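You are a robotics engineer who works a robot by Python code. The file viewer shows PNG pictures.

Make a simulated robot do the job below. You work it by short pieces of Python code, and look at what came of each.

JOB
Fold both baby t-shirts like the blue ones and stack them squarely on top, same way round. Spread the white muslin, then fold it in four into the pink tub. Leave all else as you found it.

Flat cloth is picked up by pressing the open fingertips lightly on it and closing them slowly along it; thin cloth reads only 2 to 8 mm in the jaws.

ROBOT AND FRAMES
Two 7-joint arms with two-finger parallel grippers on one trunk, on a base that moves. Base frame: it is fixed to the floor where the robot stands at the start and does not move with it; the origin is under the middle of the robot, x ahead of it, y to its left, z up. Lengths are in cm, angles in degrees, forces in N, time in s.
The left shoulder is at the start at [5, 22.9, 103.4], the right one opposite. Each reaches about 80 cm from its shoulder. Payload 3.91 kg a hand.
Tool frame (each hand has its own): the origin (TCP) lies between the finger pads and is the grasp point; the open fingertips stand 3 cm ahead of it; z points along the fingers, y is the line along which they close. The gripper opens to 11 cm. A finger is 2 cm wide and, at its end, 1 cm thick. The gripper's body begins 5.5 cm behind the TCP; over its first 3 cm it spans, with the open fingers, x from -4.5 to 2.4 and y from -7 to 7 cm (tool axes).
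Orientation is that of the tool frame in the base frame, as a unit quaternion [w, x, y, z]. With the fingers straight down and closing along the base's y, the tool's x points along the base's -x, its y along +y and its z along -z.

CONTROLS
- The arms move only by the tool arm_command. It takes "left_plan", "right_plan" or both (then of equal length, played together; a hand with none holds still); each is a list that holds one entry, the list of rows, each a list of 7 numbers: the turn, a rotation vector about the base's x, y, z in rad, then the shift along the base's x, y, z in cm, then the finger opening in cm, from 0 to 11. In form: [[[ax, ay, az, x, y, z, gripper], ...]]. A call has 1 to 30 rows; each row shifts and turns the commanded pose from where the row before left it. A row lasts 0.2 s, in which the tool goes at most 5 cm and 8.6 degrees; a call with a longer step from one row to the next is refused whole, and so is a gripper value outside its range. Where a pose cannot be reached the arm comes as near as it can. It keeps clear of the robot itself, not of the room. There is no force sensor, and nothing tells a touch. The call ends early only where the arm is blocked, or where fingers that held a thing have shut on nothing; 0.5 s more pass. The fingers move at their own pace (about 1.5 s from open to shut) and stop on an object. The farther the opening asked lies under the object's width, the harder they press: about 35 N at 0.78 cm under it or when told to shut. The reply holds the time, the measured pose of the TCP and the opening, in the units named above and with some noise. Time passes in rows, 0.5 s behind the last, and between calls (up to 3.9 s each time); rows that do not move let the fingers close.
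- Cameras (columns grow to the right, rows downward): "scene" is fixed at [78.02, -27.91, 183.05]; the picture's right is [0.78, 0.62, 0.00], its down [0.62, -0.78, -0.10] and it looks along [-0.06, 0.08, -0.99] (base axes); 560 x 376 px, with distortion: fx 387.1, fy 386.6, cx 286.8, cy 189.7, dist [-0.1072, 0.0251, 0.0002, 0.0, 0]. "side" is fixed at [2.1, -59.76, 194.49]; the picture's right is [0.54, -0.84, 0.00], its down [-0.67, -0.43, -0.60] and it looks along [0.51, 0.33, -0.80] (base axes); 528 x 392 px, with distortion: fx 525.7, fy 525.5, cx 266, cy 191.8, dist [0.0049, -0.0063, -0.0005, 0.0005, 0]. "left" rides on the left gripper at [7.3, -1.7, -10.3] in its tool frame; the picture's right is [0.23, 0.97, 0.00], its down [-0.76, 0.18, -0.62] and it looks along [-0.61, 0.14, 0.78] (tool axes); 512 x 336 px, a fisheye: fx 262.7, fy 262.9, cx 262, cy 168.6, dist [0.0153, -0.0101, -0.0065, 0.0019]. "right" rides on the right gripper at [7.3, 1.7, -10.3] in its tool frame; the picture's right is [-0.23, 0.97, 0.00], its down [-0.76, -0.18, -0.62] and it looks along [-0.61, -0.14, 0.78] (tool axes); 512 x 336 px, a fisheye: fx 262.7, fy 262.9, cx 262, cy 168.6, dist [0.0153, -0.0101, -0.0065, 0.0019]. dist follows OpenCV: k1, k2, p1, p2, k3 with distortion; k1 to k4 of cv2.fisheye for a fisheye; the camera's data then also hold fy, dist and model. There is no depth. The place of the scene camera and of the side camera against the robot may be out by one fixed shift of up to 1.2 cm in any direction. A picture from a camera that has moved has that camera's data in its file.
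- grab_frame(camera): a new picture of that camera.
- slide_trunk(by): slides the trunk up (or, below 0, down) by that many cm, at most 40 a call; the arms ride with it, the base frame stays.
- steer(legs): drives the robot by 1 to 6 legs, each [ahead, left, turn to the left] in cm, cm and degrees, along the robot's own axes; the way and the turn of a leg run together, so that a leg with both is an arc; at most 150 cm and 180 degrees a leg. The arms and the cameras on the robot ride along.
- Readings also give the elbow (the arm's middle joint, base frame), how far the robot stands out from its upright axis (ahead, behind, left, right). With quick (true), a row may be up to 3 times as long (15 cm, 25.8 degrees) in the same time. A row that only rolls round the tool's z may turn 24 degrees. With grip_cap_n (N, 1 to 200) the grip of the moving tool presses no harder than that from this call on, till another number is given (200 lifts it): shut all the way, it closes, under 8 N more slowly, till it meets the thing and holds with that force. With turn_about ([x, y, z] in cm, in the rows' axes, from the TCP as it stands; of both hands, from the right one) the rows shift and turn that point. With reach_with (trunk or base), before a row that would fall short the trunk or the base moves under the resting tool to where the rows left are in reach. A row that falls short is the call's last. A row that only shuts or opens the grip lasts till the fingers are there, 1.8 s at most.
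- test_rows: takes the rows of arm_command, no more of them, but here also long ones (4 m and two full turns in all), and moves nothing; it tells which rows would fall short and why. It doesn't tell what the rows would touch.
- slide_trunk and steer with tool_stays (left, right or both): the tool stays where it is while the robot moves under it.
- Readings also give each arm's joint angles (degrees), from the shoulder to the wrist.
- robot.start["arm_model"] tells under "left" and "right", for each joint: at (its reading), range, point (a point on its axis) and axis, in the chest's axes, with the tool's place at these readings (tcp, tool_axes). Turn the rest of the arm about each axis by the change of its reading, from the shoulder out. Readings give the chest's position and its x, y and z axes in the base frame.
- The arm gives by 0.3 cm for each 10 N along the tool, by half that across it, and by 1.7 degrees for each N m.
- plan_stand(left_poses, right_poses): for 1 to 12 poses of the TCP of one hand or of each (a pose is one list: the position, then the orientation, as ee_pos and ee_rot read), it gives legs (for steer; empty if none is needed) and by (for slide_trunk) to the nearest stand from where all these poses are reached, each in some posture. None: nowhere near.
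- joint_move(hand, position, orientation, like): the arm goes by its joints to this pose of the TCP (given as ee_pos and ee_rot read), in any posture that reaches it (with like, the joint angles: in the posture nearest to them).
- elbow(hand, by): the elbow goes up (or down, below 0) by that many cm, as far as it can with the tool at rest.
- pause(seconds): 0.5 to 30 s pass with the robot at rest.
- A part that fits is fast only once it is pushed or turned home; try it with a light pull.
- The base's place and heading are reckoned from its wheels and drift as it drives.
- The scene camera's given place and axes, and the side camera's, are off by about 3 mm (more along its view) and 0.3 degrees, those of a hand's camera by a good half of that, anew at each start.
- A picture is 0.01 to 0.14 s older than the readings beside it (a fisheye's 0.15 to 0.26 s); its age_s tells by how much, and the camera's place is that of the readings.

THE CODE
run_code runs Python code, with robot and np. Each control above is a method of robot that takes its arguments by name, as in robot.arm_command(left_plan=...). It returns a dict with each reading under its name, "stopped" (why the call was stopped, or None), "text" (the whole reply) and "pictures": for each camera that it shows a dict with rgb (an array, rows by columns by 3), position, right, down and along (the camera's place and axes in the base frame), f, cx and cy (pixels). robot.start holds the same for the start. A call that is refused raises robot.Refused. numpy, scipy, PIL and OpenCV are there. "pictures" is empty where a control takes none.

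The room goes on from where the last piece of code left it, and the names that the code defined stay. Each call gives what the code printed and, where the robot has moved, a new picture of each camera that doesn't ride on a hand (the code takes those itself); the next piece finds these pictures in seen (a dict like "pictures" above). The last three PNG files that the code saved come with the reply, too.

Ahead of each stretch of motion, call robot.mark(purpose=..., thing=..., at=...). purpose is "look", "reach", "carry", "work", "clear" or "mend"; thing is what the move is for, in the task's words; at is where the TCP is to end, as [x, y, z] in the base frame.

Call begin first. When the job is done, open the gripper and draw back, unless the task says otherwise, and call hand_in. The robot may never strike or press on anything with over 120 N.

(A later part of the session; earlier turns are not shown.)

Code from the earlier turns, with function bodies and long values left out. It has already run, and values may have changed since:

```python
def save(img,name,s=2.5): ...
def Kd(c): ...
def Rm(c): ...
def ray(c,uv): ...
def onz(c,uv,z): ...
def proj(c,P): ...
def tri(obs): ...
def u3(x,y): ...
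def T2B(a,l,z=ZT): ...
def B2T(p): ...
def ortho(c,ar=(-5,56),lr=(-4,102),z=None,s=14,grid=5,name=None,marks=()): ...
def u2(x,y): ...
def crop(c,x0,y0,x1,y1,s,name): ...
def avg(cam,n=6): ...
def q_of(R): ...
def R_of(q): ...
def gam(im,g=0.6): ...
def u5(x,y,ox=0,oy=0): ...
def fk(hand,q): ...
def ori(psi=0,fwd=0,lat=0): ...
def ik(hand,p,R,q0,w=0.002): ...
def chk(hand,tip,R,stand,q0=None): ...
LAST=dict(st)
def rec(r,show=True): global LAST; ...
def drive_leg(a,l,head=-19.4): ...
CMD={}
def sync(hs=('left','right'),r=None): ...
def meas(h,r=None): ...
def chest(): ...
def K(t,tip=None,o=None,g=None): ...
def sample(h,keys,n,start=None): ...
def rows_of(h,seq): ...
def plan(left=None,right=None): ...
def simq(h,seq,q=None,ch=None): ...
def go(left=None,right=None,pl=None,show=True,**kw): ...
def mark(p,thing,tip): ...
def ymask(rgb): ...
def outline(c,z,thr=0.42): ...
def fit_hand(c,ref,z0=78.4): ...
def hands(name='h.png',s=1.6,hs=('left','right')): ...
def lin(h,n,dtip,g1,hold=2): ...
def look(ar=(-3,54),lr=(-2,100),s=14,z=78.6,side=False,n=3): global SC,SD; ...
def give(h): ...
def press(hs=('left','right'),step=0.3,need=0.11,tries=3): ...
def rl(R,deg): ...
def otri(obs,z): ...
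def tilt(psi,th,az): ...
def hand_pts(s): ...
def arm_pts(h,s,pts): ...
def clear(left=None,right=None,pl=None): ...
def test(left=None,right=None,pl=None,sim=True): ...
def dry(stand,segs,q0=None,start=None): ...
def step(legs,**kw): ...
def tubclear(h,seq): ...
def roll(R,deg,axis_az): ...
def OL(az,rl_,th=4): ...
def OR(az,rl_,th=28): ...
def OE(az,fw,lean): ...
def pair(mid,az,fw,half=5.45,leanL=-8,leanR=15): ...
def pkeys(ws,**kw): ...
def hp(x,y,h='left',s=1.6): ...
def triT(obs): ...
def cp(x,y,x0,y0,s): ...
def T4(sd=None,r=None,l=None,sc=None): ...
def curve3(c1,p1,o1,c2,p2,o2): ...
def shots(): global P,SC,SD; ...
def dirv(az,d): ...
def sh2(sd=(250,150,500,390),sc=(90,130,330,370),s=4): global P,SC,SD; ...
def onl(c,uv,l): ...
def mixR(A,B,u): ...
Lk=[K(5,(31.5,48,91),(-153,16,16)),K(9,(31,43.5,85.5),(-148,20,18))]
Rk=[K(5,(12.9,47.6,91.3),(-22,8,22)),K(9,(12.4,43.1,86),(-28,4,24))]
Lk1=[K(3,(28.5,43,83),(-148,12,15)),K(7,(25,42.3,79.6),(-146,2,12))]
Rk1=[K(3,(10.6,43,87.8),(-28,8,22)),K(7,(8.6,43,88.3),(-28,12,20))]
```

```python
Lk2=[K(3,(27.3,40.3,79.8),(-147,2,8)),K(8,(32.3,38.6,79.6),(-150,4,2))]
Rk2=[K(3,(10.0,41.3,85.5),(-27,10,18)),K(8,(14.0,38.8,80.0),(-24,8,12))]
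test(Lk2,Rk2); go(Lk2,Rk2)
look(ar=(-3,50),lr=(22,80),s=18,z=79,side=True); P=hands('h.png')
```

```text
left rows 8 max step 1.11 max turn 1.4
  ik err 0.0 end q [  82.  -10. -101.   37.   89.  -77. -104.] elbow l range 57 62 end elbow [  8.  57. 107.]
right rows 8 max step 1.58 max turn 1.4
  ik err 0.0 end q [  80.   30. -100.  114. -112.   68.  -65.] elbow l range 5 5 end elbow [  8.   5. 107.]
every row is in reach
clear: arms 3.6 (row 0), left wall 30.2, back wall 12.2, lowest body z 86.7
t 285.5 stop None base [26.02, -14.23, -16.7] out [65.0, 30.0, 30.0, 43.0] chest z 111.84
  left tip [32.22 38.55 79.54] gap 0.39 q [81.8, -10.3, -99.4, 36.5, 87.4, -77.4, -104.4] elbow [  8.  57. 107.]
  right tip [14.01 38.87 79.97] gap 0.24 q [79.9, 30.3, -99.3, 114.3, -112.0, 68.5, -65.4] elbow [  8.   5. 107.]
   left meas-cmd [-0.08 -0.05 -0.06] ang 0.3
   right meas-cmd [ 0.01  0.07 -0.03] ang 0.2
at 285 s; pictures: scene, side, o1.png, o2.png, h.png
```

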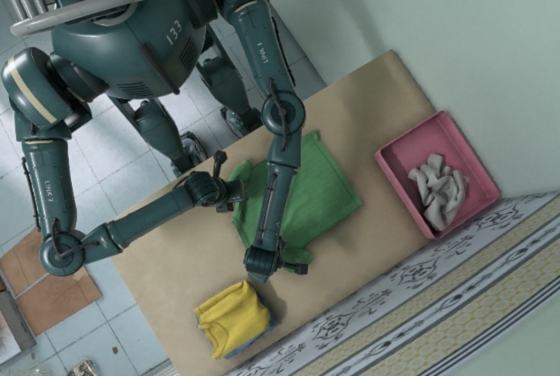

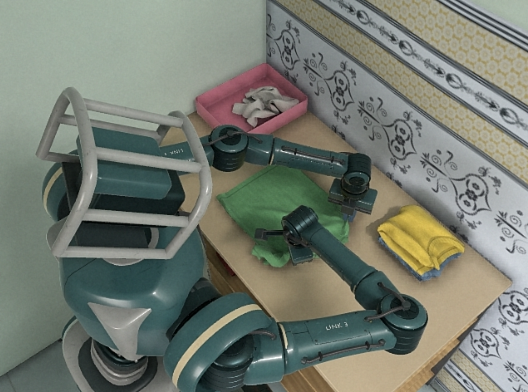

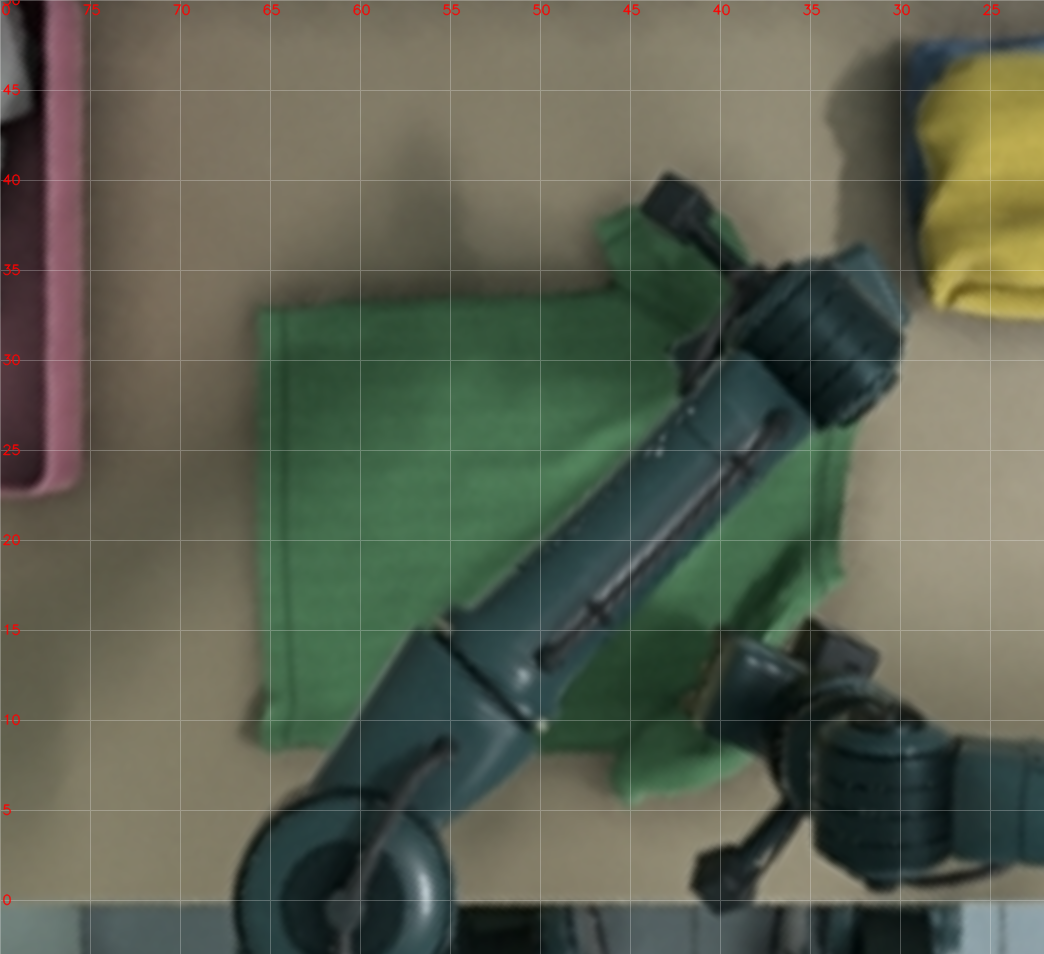

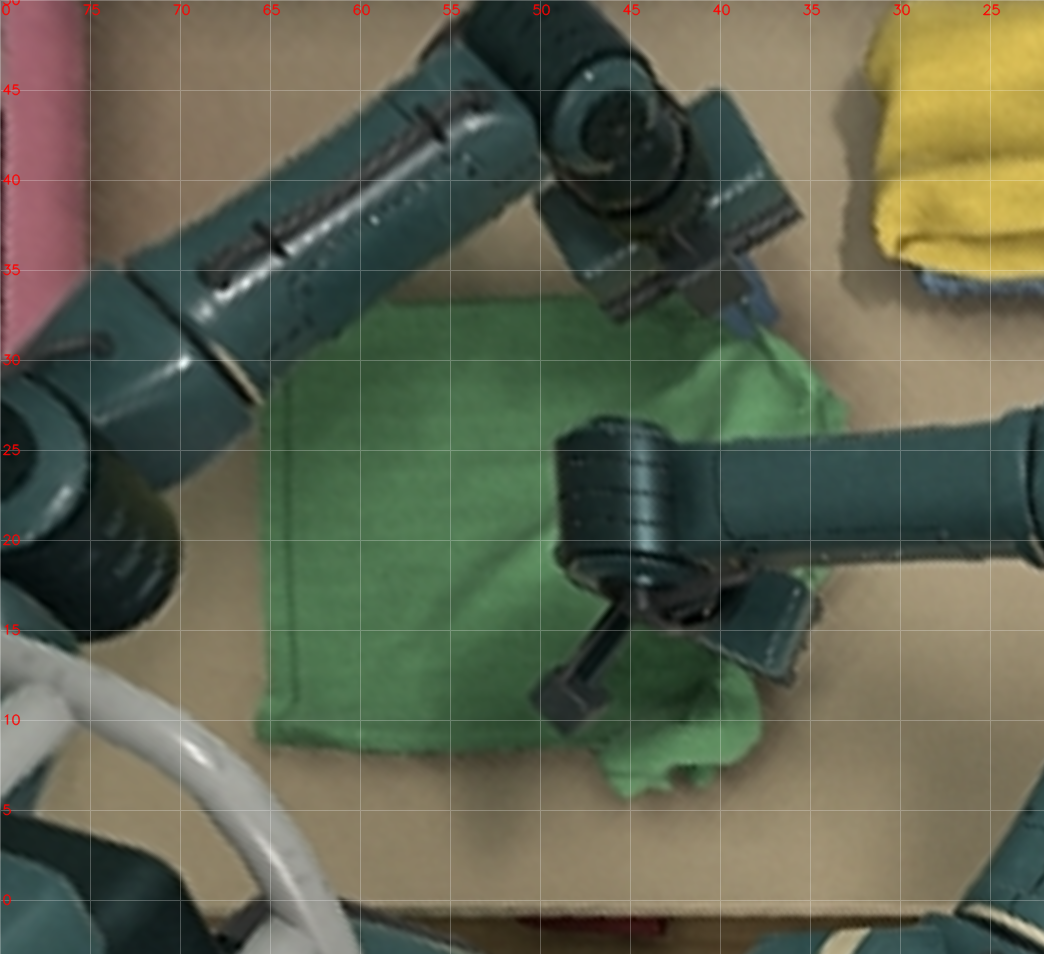

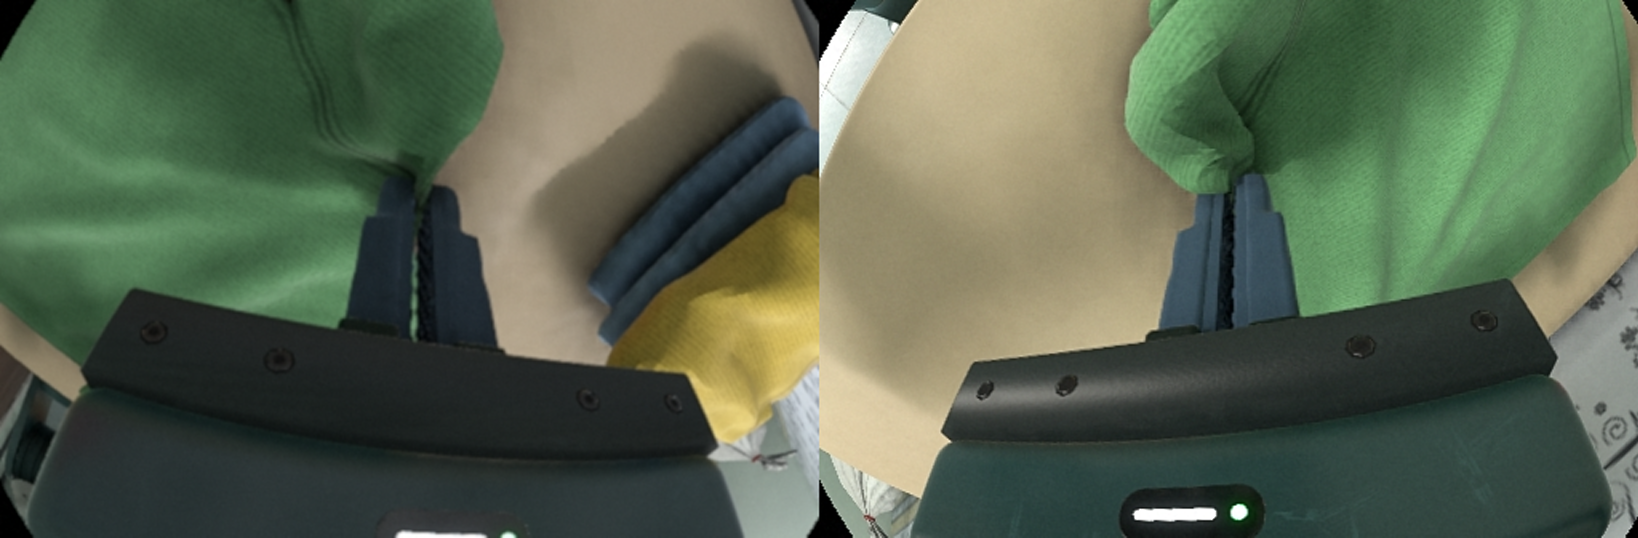

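```python
c0,Rc=chest(); print(c0)
q0=np.array(LAST['right_joint angles'])
for dz in (0,-6):
  for da in (0,1.2):
    for lean in (15,25,32):
        out=[]
        for th in (-3,0,3,6,9):
            R=roll(tilt(-90,th,0),lean,0); tip=np.array([39.3,42.7,78.1])
            q,e=ik('right',Rc.T@(tip-3*R[:,2]-c0-[da,0,dz]),Rc.T@R,np.array([70,0,-95,40,-100,60,-20.]))
            out.append(f'{th}:{e:.1f}/{q[3]:.0f}')
        print(dz,da,lean,out)
```

```text
[-25.61130246  40.15268343 111.84      ]
0 0 15 ['-3:2.3/8', '0:1.6/8', '3:0.8/8', '6:0.0/11', '9:0.0/28']
0 0 25 ['-3:1.8/8', '0:1.0/8', '3:0.2/8', '6:0.0/26', '9:0.0/35']
0 0 32 ['-3:1.6/8', '0:0.8/8', '3:0.0/10', '6:0.0/29', '9:0.0/37']
0 1.2 15 ['-3:1.5/8', '0:0.7/8', '3:0.0/13', '6:0.0/29', '9:0.0/38']
0 1.2 25 ['-3:1.0/8', '0:0.2/8', '3:0.0/26', '6:0.0/36', '9:0.0/43']
0 1.2 32 ['-3:0.8/8', '0:0.0/12', '3:0.0/29', '6:0.0/38', '9:0.0/45']
-6 0 15 ['-3:1.7/8', '0:0.9/8', '3:0.1/8', '6:0.0/28', '9:0.0/37']
-6 0 25 ['-3:1.0/8', '0:0.2/8', '3:0.0/26', '6:0.0/36', '9:0.0/43']
-6 0 32 ['-3:0.8/8', '0:0.0/14', '3:0.0/30', '6:0.0/39', '9:0.0/45']
-6 1.2 15 ['-3:0.8/8', '0:0.1/9', '3:0.0/28', '6:0.0/37', '9:0.0/44']
-6 1.2 25 ['-3:0.2/8', '0:0.0/26', '3:0.0/36', '6:0.0/44', '9:0.0/49']
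-6 1.2 32 ['-3:0.0/15', '0:0.0/31', '3:0.0/39', '6:0.0/46', '9:0.0/52']
at 285 s; pictures: none, as the robot has not moved
```

```python
RLf=OE(0,-4,0); RRf=OE(0,5,27)
cl,cr=CMD['left']['R'],CMD['right']['R']
Lk=[K(3,(32.4,38.3,79.7),None,2.8),K(6,(32.4,41,84.5),mixR(cl,RLf,.15),3.0),K(11,(32.2,56,85.5),mixR(cl,RLf,.65)),K(16,(32.0,64.2,82),RLf,3.0)]
Rk=[K(3,(13.9,38.5,80.1),None,2.8),K(6,(14.5,38.3,85),mixR(cr,RRf,.12),3.0),K(11,(27,39.5,86),mixR(cr,RRf,.62)),K(16,(38.3,41.2,82.5),RRf,3.0)]
test(Lk,Rk)
```

```text
left rows 16 max step 3.63 max turn 6.0
  ik err 0.0 end q [ 85.  26. -97.  56.  94. -83. -63.] elbow l range 57 76 end elbow [  6.  76. 109.]
right rows 16 max step 3.21 max turn 6.8
  ik err 0.0 end q [ 77.   9. -81.  41. -82.  67. -63.] elbow l range 3 16 end elbow [ 11.  16. 105.]
every row is in reach
clear: arms 5.2 (row 4), left wall 15.9, back wall 7.1, lowest body z 86.7
at 285 s; pictures: scene, side
```

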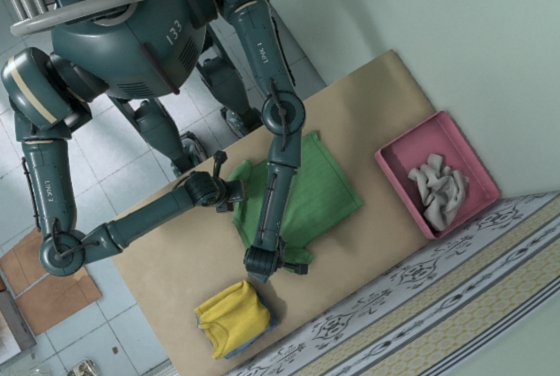

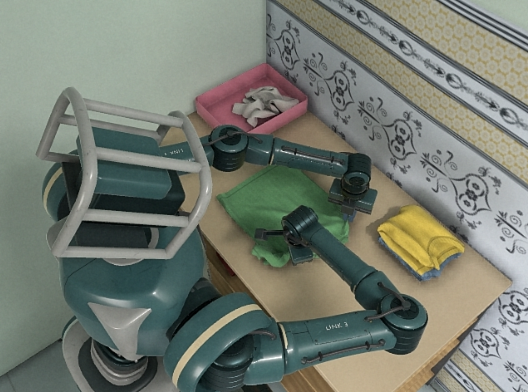

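```python
mark('reach','green t-shirt',(39,43,78.2))
go(Lk,Rk)
PR=avg('right',3); PL=avg('left',3)
a=ortho(PR,(26,48),(32,54),z=78.4,s=34,grid=2); b=ortho(PL,(20,42),(50,72),z=78.2,s=34,grid=2)
save(np.hstack([b,a]),'h.png',1)
look(ar=(-3,50),lr=(22,80),s=18,z=79,side=True)
```

```text
t 289.4 stop None base [26.02, -14.23, -16.7] out [69.0, 30.0, 41.0, 32.0] chest z 111.55
  left tip [32.09 64.1  81.95] gap 2.83 q [86.7, 25.5, -99.9, 56.1, 95.6, -82.2, -62.4] elbow [  7.  76. 110.]
  right tip [38.23 41.28 82.53] gap 3.08 q [77.9, 8.9, -82.6, 40.7, -80.5, 66.3, -62.2] elbow [ 11.  16. 105.]
   left meas-cmd [ 0.09 -0.1  -0.05] ang 0.3
   right meas-cmd [-0.07  0.08  0.03] ang 0.4
at 289 s; pictures: scene, side, h.png, o1.png, o2.png
```

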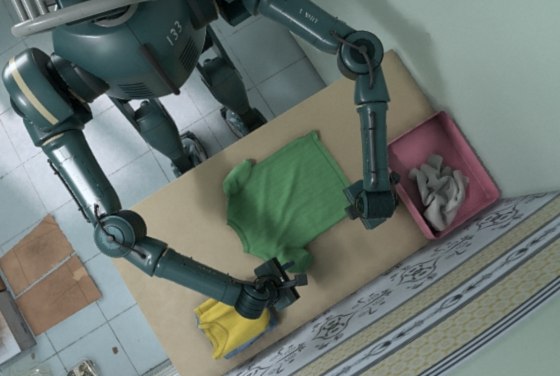

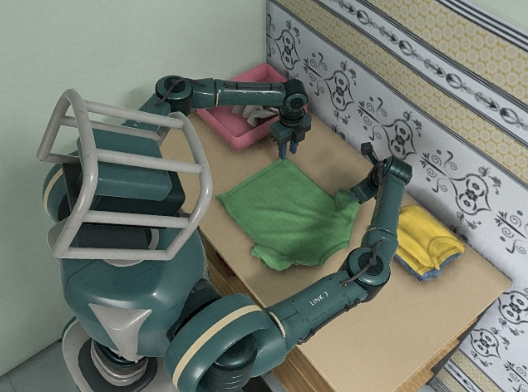

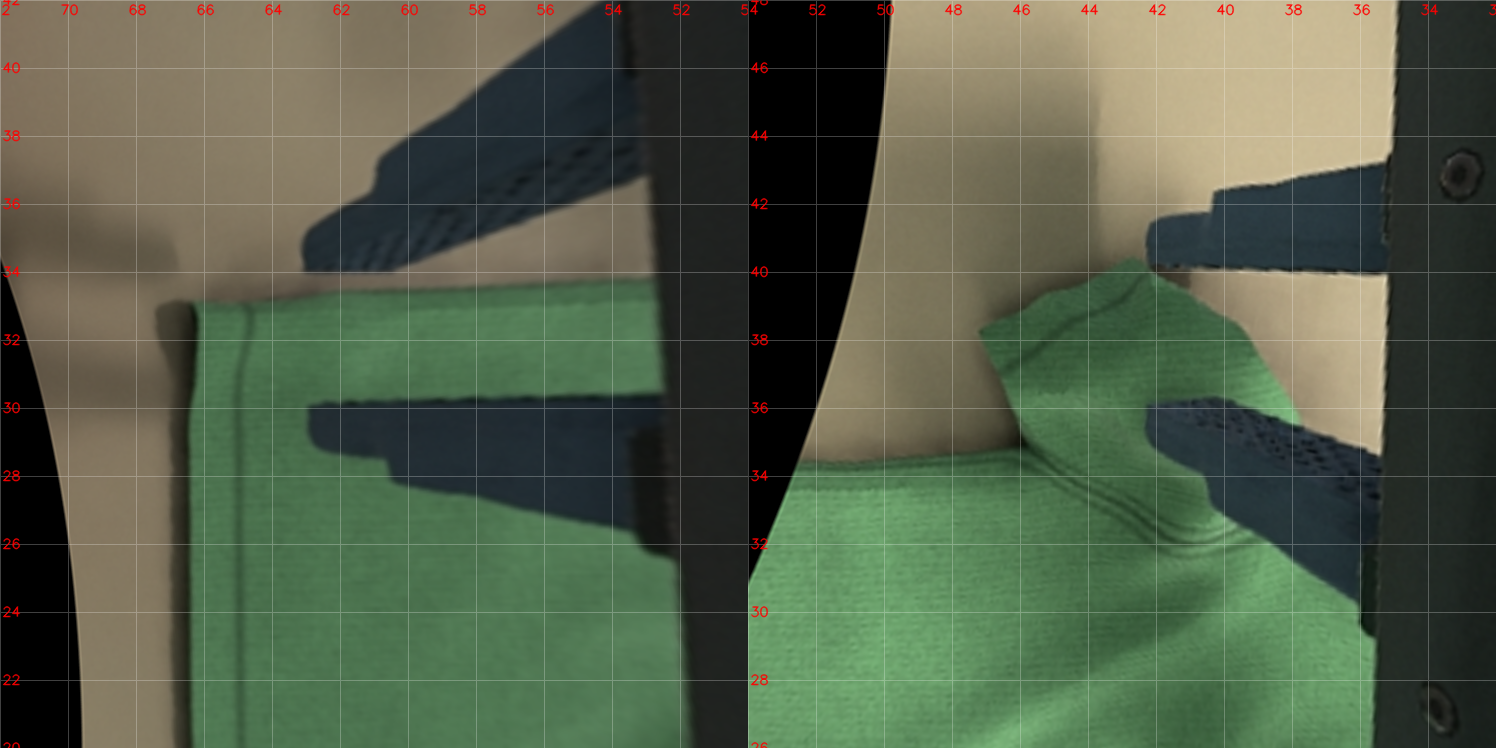

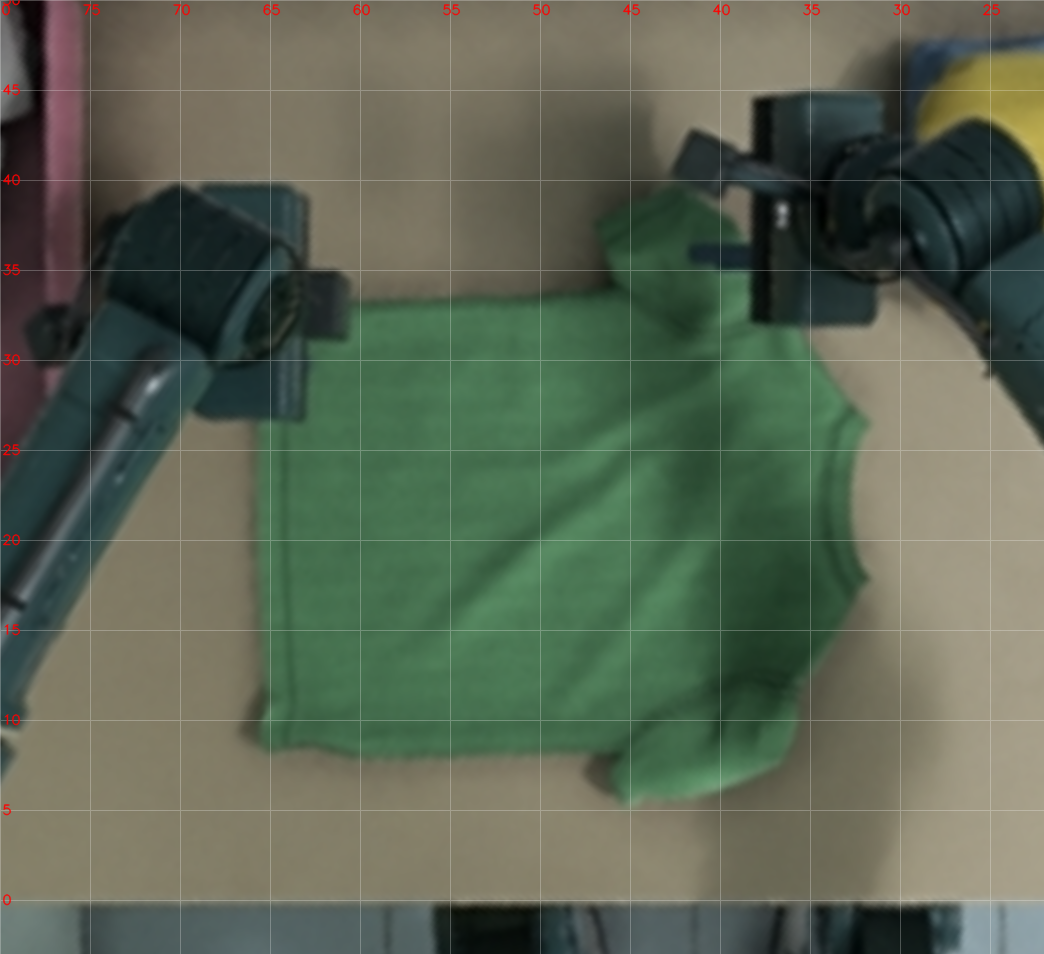

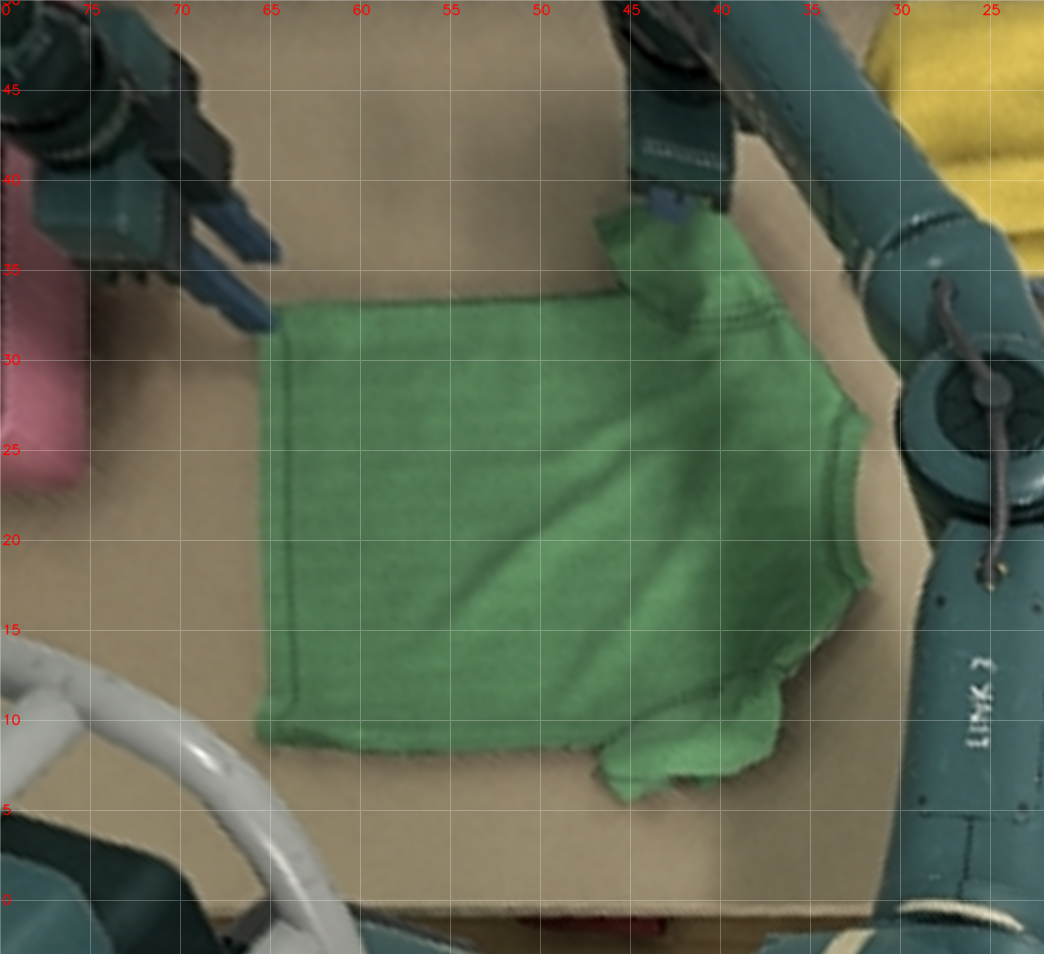

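```python
RLf=OE(3,-4,0); RRf=OE(2,4,27)
Lk=[K(5,(32.15,64.5,77.65),RLf,2.7)]; Rk=[K(5,(38.8,43.7,78.35),RRf,2.7)]
test(Lk,Rk)
```

```text
left rows 5 max step 1.08 max turn 0.6
  ik err 0.0 end q [  82.   24. -101.   52.   95.  -78.  -62.] elbow l range 75 76 end elbow [  7.  75. 107.]
right rows 5 max step 1.21 max turn 0.4
  ik err 0.01 end q [ 76.  -8. -80.  11. -78.  68. -80.] elbow l range 17 25 end elbow [ 10.  25. 104.]
every row is in reach
clear: arms 13.5 (row 4), left wall 16.1, back wall 6.2, lowest body z 83.9
at 289 s; pictures: scene, side
```

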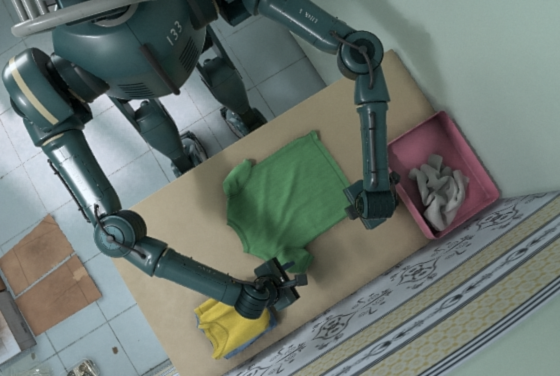

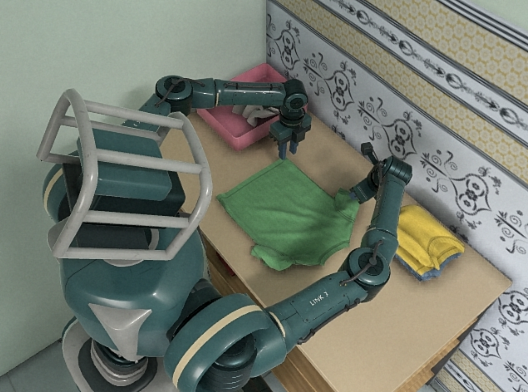

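```python
RRf=OE(0,5.5,27); Rk=[K(5,(38.8,43.7,78.35),RRf,2.7)]
go(Lk,Rk); press(step=0.2)
P=hands('h.png')
```

```text
t 291.9 stop None base [26.02, -14.23, -16.7] out [69.0, 30.0, 40.0, 30.0] chest z 111.55
  left tip [32.16 64.4  77.7 ] gap 2.83 q [82.0, 23.8, -99.7, 51.8, 94.0, -78.7, -61.8] elbow [  7.  75. 107.]
  right tip [38.82 43.75 78.61] gap 2.69 q [75.0, -0.3, -82.3, 26.2, -80.3, 63.4, -69.4] elbow [ 10.  21. 104.]
   left meas-cmd [ 0.01 -0.1   0.05] ang 0.3
   right meas-cmd [0.02 0.05 0.26] ang 0.1
{'left': (0.23, array([32.18, 64.4 , 77.68])), 'right': (0.27, array([38.78, 43.75, 78.62]))}
at 292 s; pictures: scene, side, h.png
```

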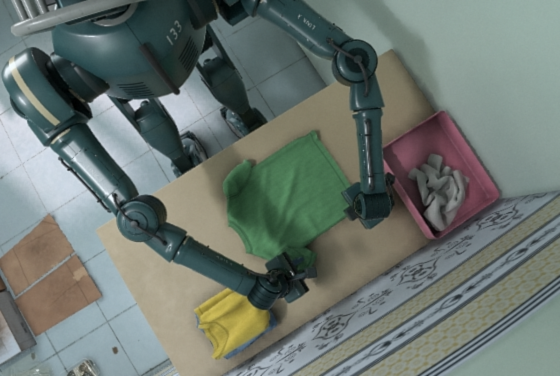

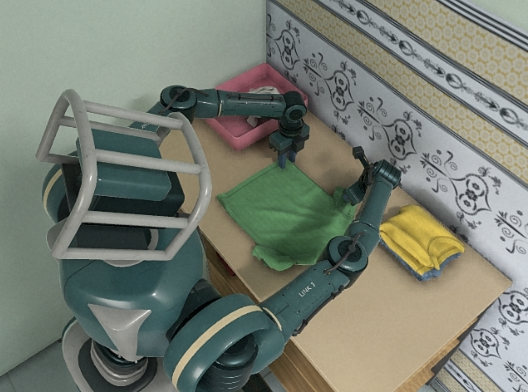

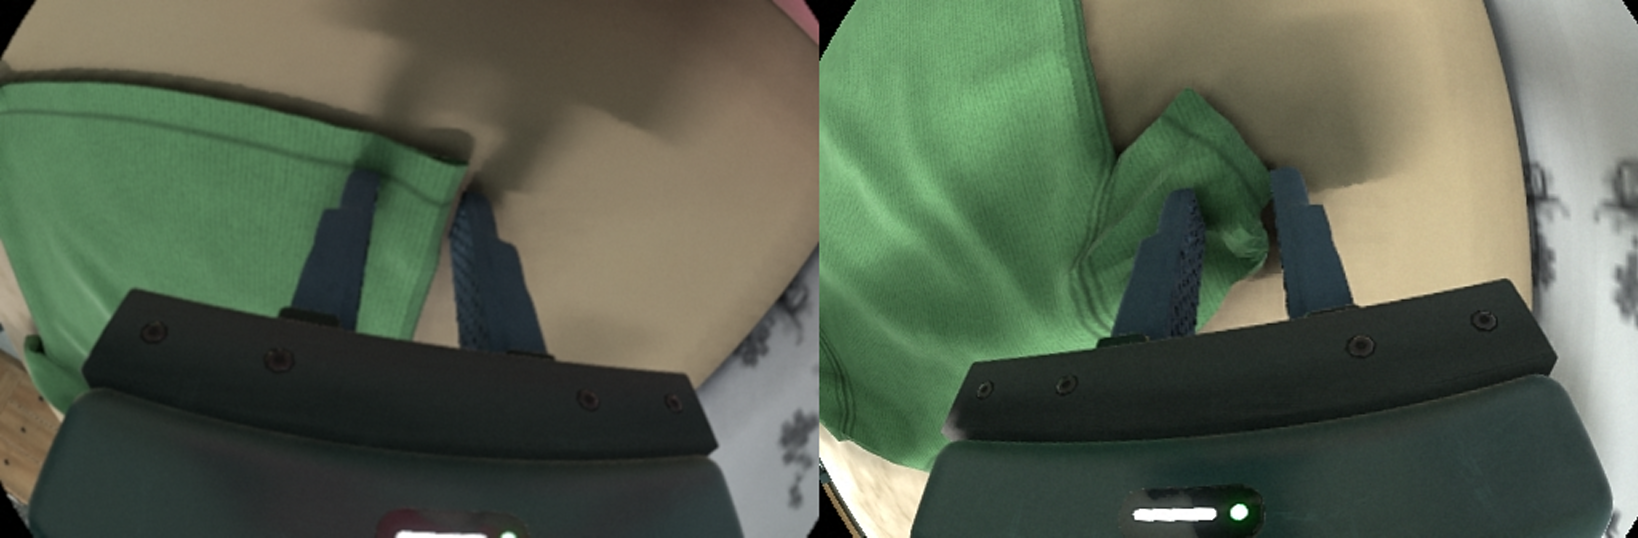

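```python
sr=lin('right',6,dirv(180,1.25),0)
for i,s in enumerate(sr): s['R']=OE(0,5.5-4.5*min(1,(i+1)/4),27)
pl={'left':lin('left',6,dirv(183,1.25),0),'right':sr}
test(pl=pl); go(pl=pl); P=hands('h.png')
```

```text
left rows 8 max step 0.21 max turn 0.0
  ik err 0.0 end q [  82.   26. -100.   57.   93.  -78.  -59.] elbow l range 75 77 end elbow [  6.  77. 107.]
right rows 8 max step 0.21 max turn 1.1
  ik err 0.0 end q [ 75.  -2. -81.  22. -79.  68. -71.] elbow l range 22 24 end elbow [ 10.  22. 104.]
every row is in reach
clear: arms 13.4 (row 0), left wall 15.6, back wall 6.7, lowest body z 83.9
t 294.1 stop None base [26.02, -14.23, -16.7] out [69.0, 30.0, 41.0, 30.0] chest z 111.57
  left tip [31.09 64.29 77.73] gap 0.49 q [82.2, 26.2, -99.8, 57.1, 93.1, -78.3, -58.8] elbow [  6.  76. 107.]
  right tip [37.51 43.71 78.49] gap 0.31 q [75.1, -2.1, -81.4, 22.3, -78.6, 67.8, -70.0] elbow [ 10.  22. 104.]
   left meas-cmd [ 0.19 -0.14  0.28] ang 0.5
   right meas-cmd [-0.04  0.01  0.14] ang 0.3
at 294 s; pictures: scene, side, h.png
```

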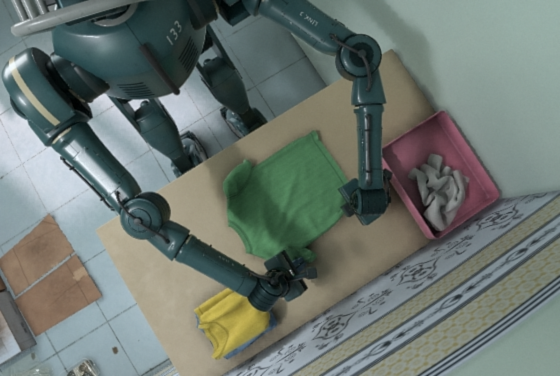

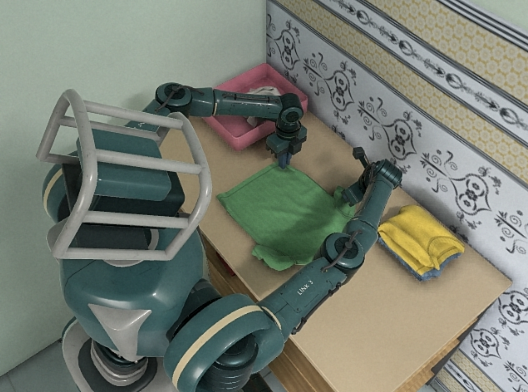

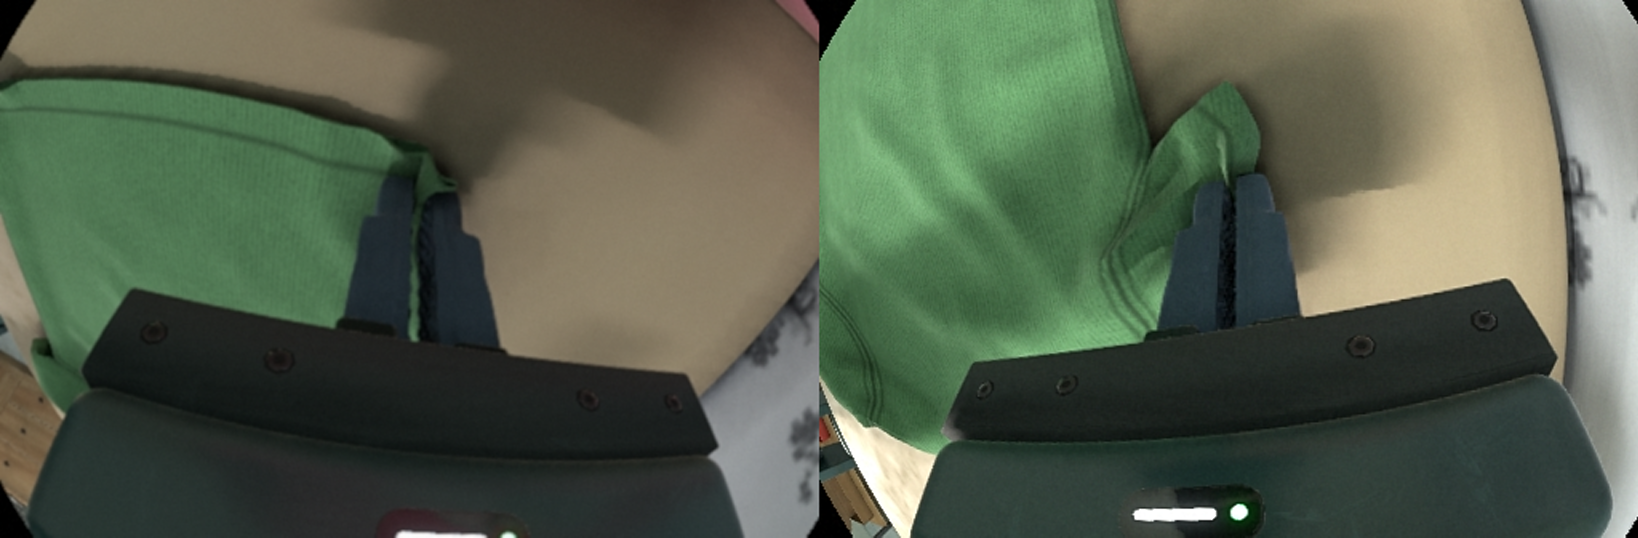

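```python
Lk=[K(3,(30.3,64.35,80.2),OE(3,4,0)),K(7,(27.4,64.1,82.0),OE(4,20,0)),K(12,(24.2,63.8,80.4),OE(5,40,0))]
Rk=[K(3,(36.2,43.6,82.6),OE(1,8,25)),K(7,(30.3,43.1,86.0),OE(3,21,20)),K(12,(23.2,42.6,81.9),OE(5,36,15))]
test(Lk,Rk)
mark('work','green t-shirt',(23.3,63.7,80))
go(Lk,Rk)
look(ar=(-3,50),lr=(22,80),s=18,z=79.3,side=True); P=hands('h.png')
```

```text
left rows 12 max step 1.13 max turn 4.0
  ik err 0.0 end q [  79.   53. -105.  118.   29.  -64.   -3.] elbow l range 78 88 end elbow [ -3.  88. 107.]
right rows 12 max step 2.22 max turn 3.5
  ik err 0.0 end q [  76.   27.  -99.  111. -143.   64.    0.] elbow l range 6 19 end elbow [  9.   6. 105.]
every row is in reach
clear: arms 9.4 (row 11), left wall 4.4, back wall 7.8, lowest body z 82.9
t 297.3 stop None base [26.02, -14.23, -16.7] out [52.0, 30.0, 53.0, 41.0] chest z 111.57
  left tip [24.25 63.77 80.32] gap 0.29 q [81.9, 52.2, -109.5, 117.9, 29.1, -63.2, 0.1] elbow [ -3.  88. 108.]
  right tip [23.13 42.61 81.91] gap 0.29 q [78.9, 26.8, -101.5, 110.8, -142.6, 62.3, 2.3] elbow [  9.   7. 106.]
   left meas-cmd [ 0.05 -0.03 -0.08] ang 0.3
   right meas-cmd [-0.07  0.01  0.01] ang 0.3
at 297 s; pictures: scene, side, o1.png, o2.png, h.png
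```

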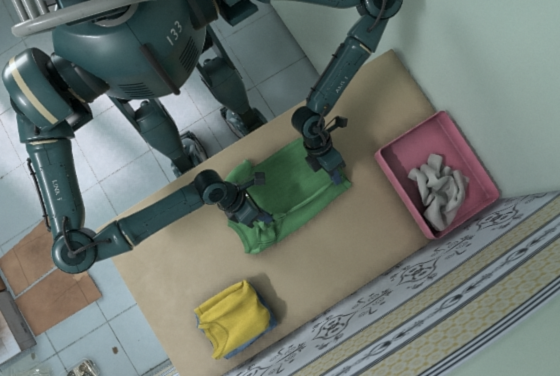

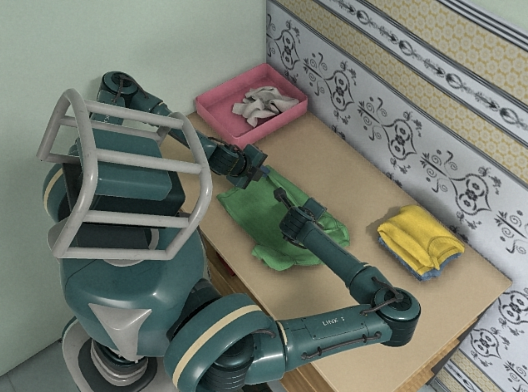

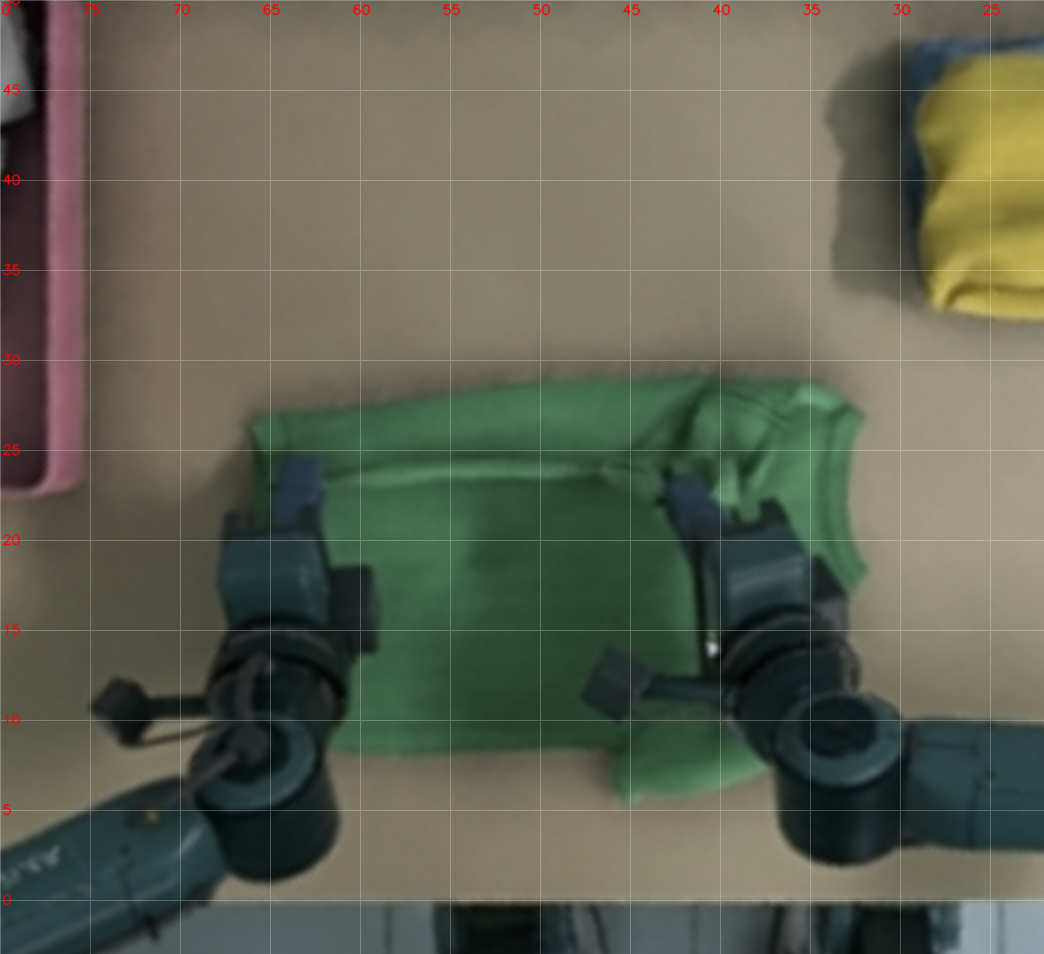

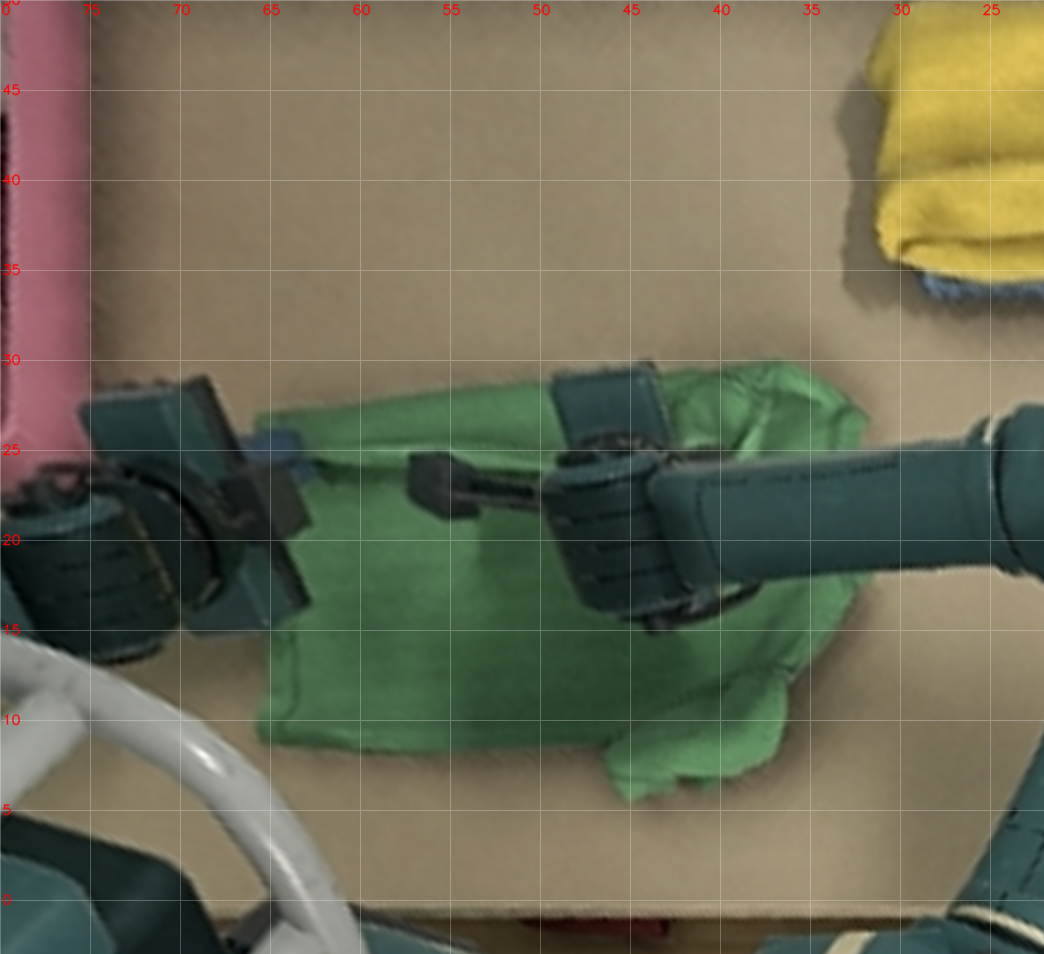

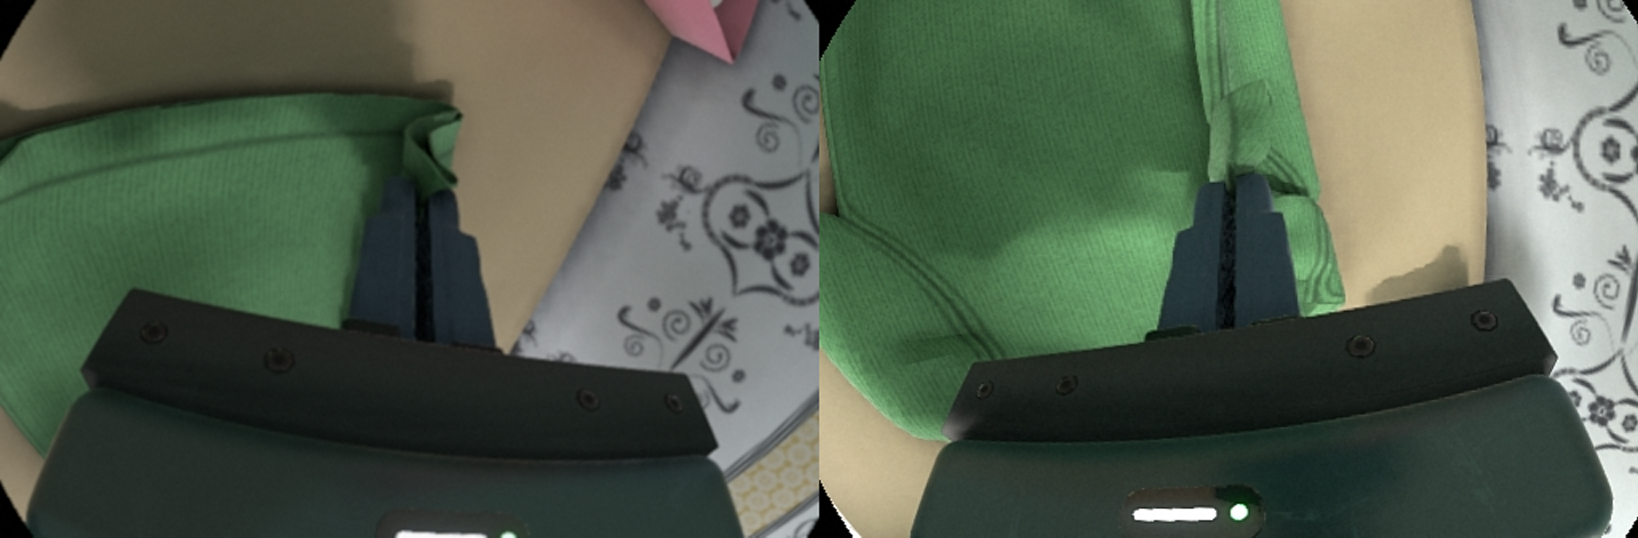

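```python
Lk=[K(5,(22.5,63.6,79.9),OE(5,41,6))]
Rk=[K(5,(19.7,42.3,81.3),OE(5,37,12))]
test(Lk,Rk)
go(Lk,Rk)
look(ar=(2,36),lr=(28,72),s=26,z=79.3,side=True); P=hands('h.png')
```

```text
left rows 5 max step 0.46 max turn 1.2
  ik err 0.0 end q [  81.   49. -110.  120.   26.  -74.    5.] elbow l range 86 87 end elbow [ -1.  86. 107.]
right rows 5 max step 0.9 max turn 0.6
  ik err 0.0 end q [  77.   25. -103.  117. -148.   71.    9.] elbow l range 7 7 end elbow [  9.   7. 105.]
every row is in reach
clear: arms 6.0 (row 4), left wall 4.8, back wall 26.8, lowest body z 82.0
t 299.2 stop None base [26.02, -14.23, -16.7] out [50.0, 30.0, 52.0, 40.0] chest z 111.57
  left tip [22.62 63.52 79.83] gap 0.29 q [80.1, 48.6, -110.1, 120.1, 25.8, -73.9, 5.2] elbow [ -1.  86. 107.]
  right tip [19.66 42.33 81.31] gap 0.29 q [77.1, 25.5, -102.6, 116.7, -147.7, 70.8, 8.5] elbow [  9.   7. 105.]
   left meas-cmd [ 0.12 -0.08 -0.07] ang 0.4
   right meas-cmd [-0.04  0.03  0.01] ang 0.3
at 299 s; pictures: scene, side, o1.png, o2.png, h.png
```

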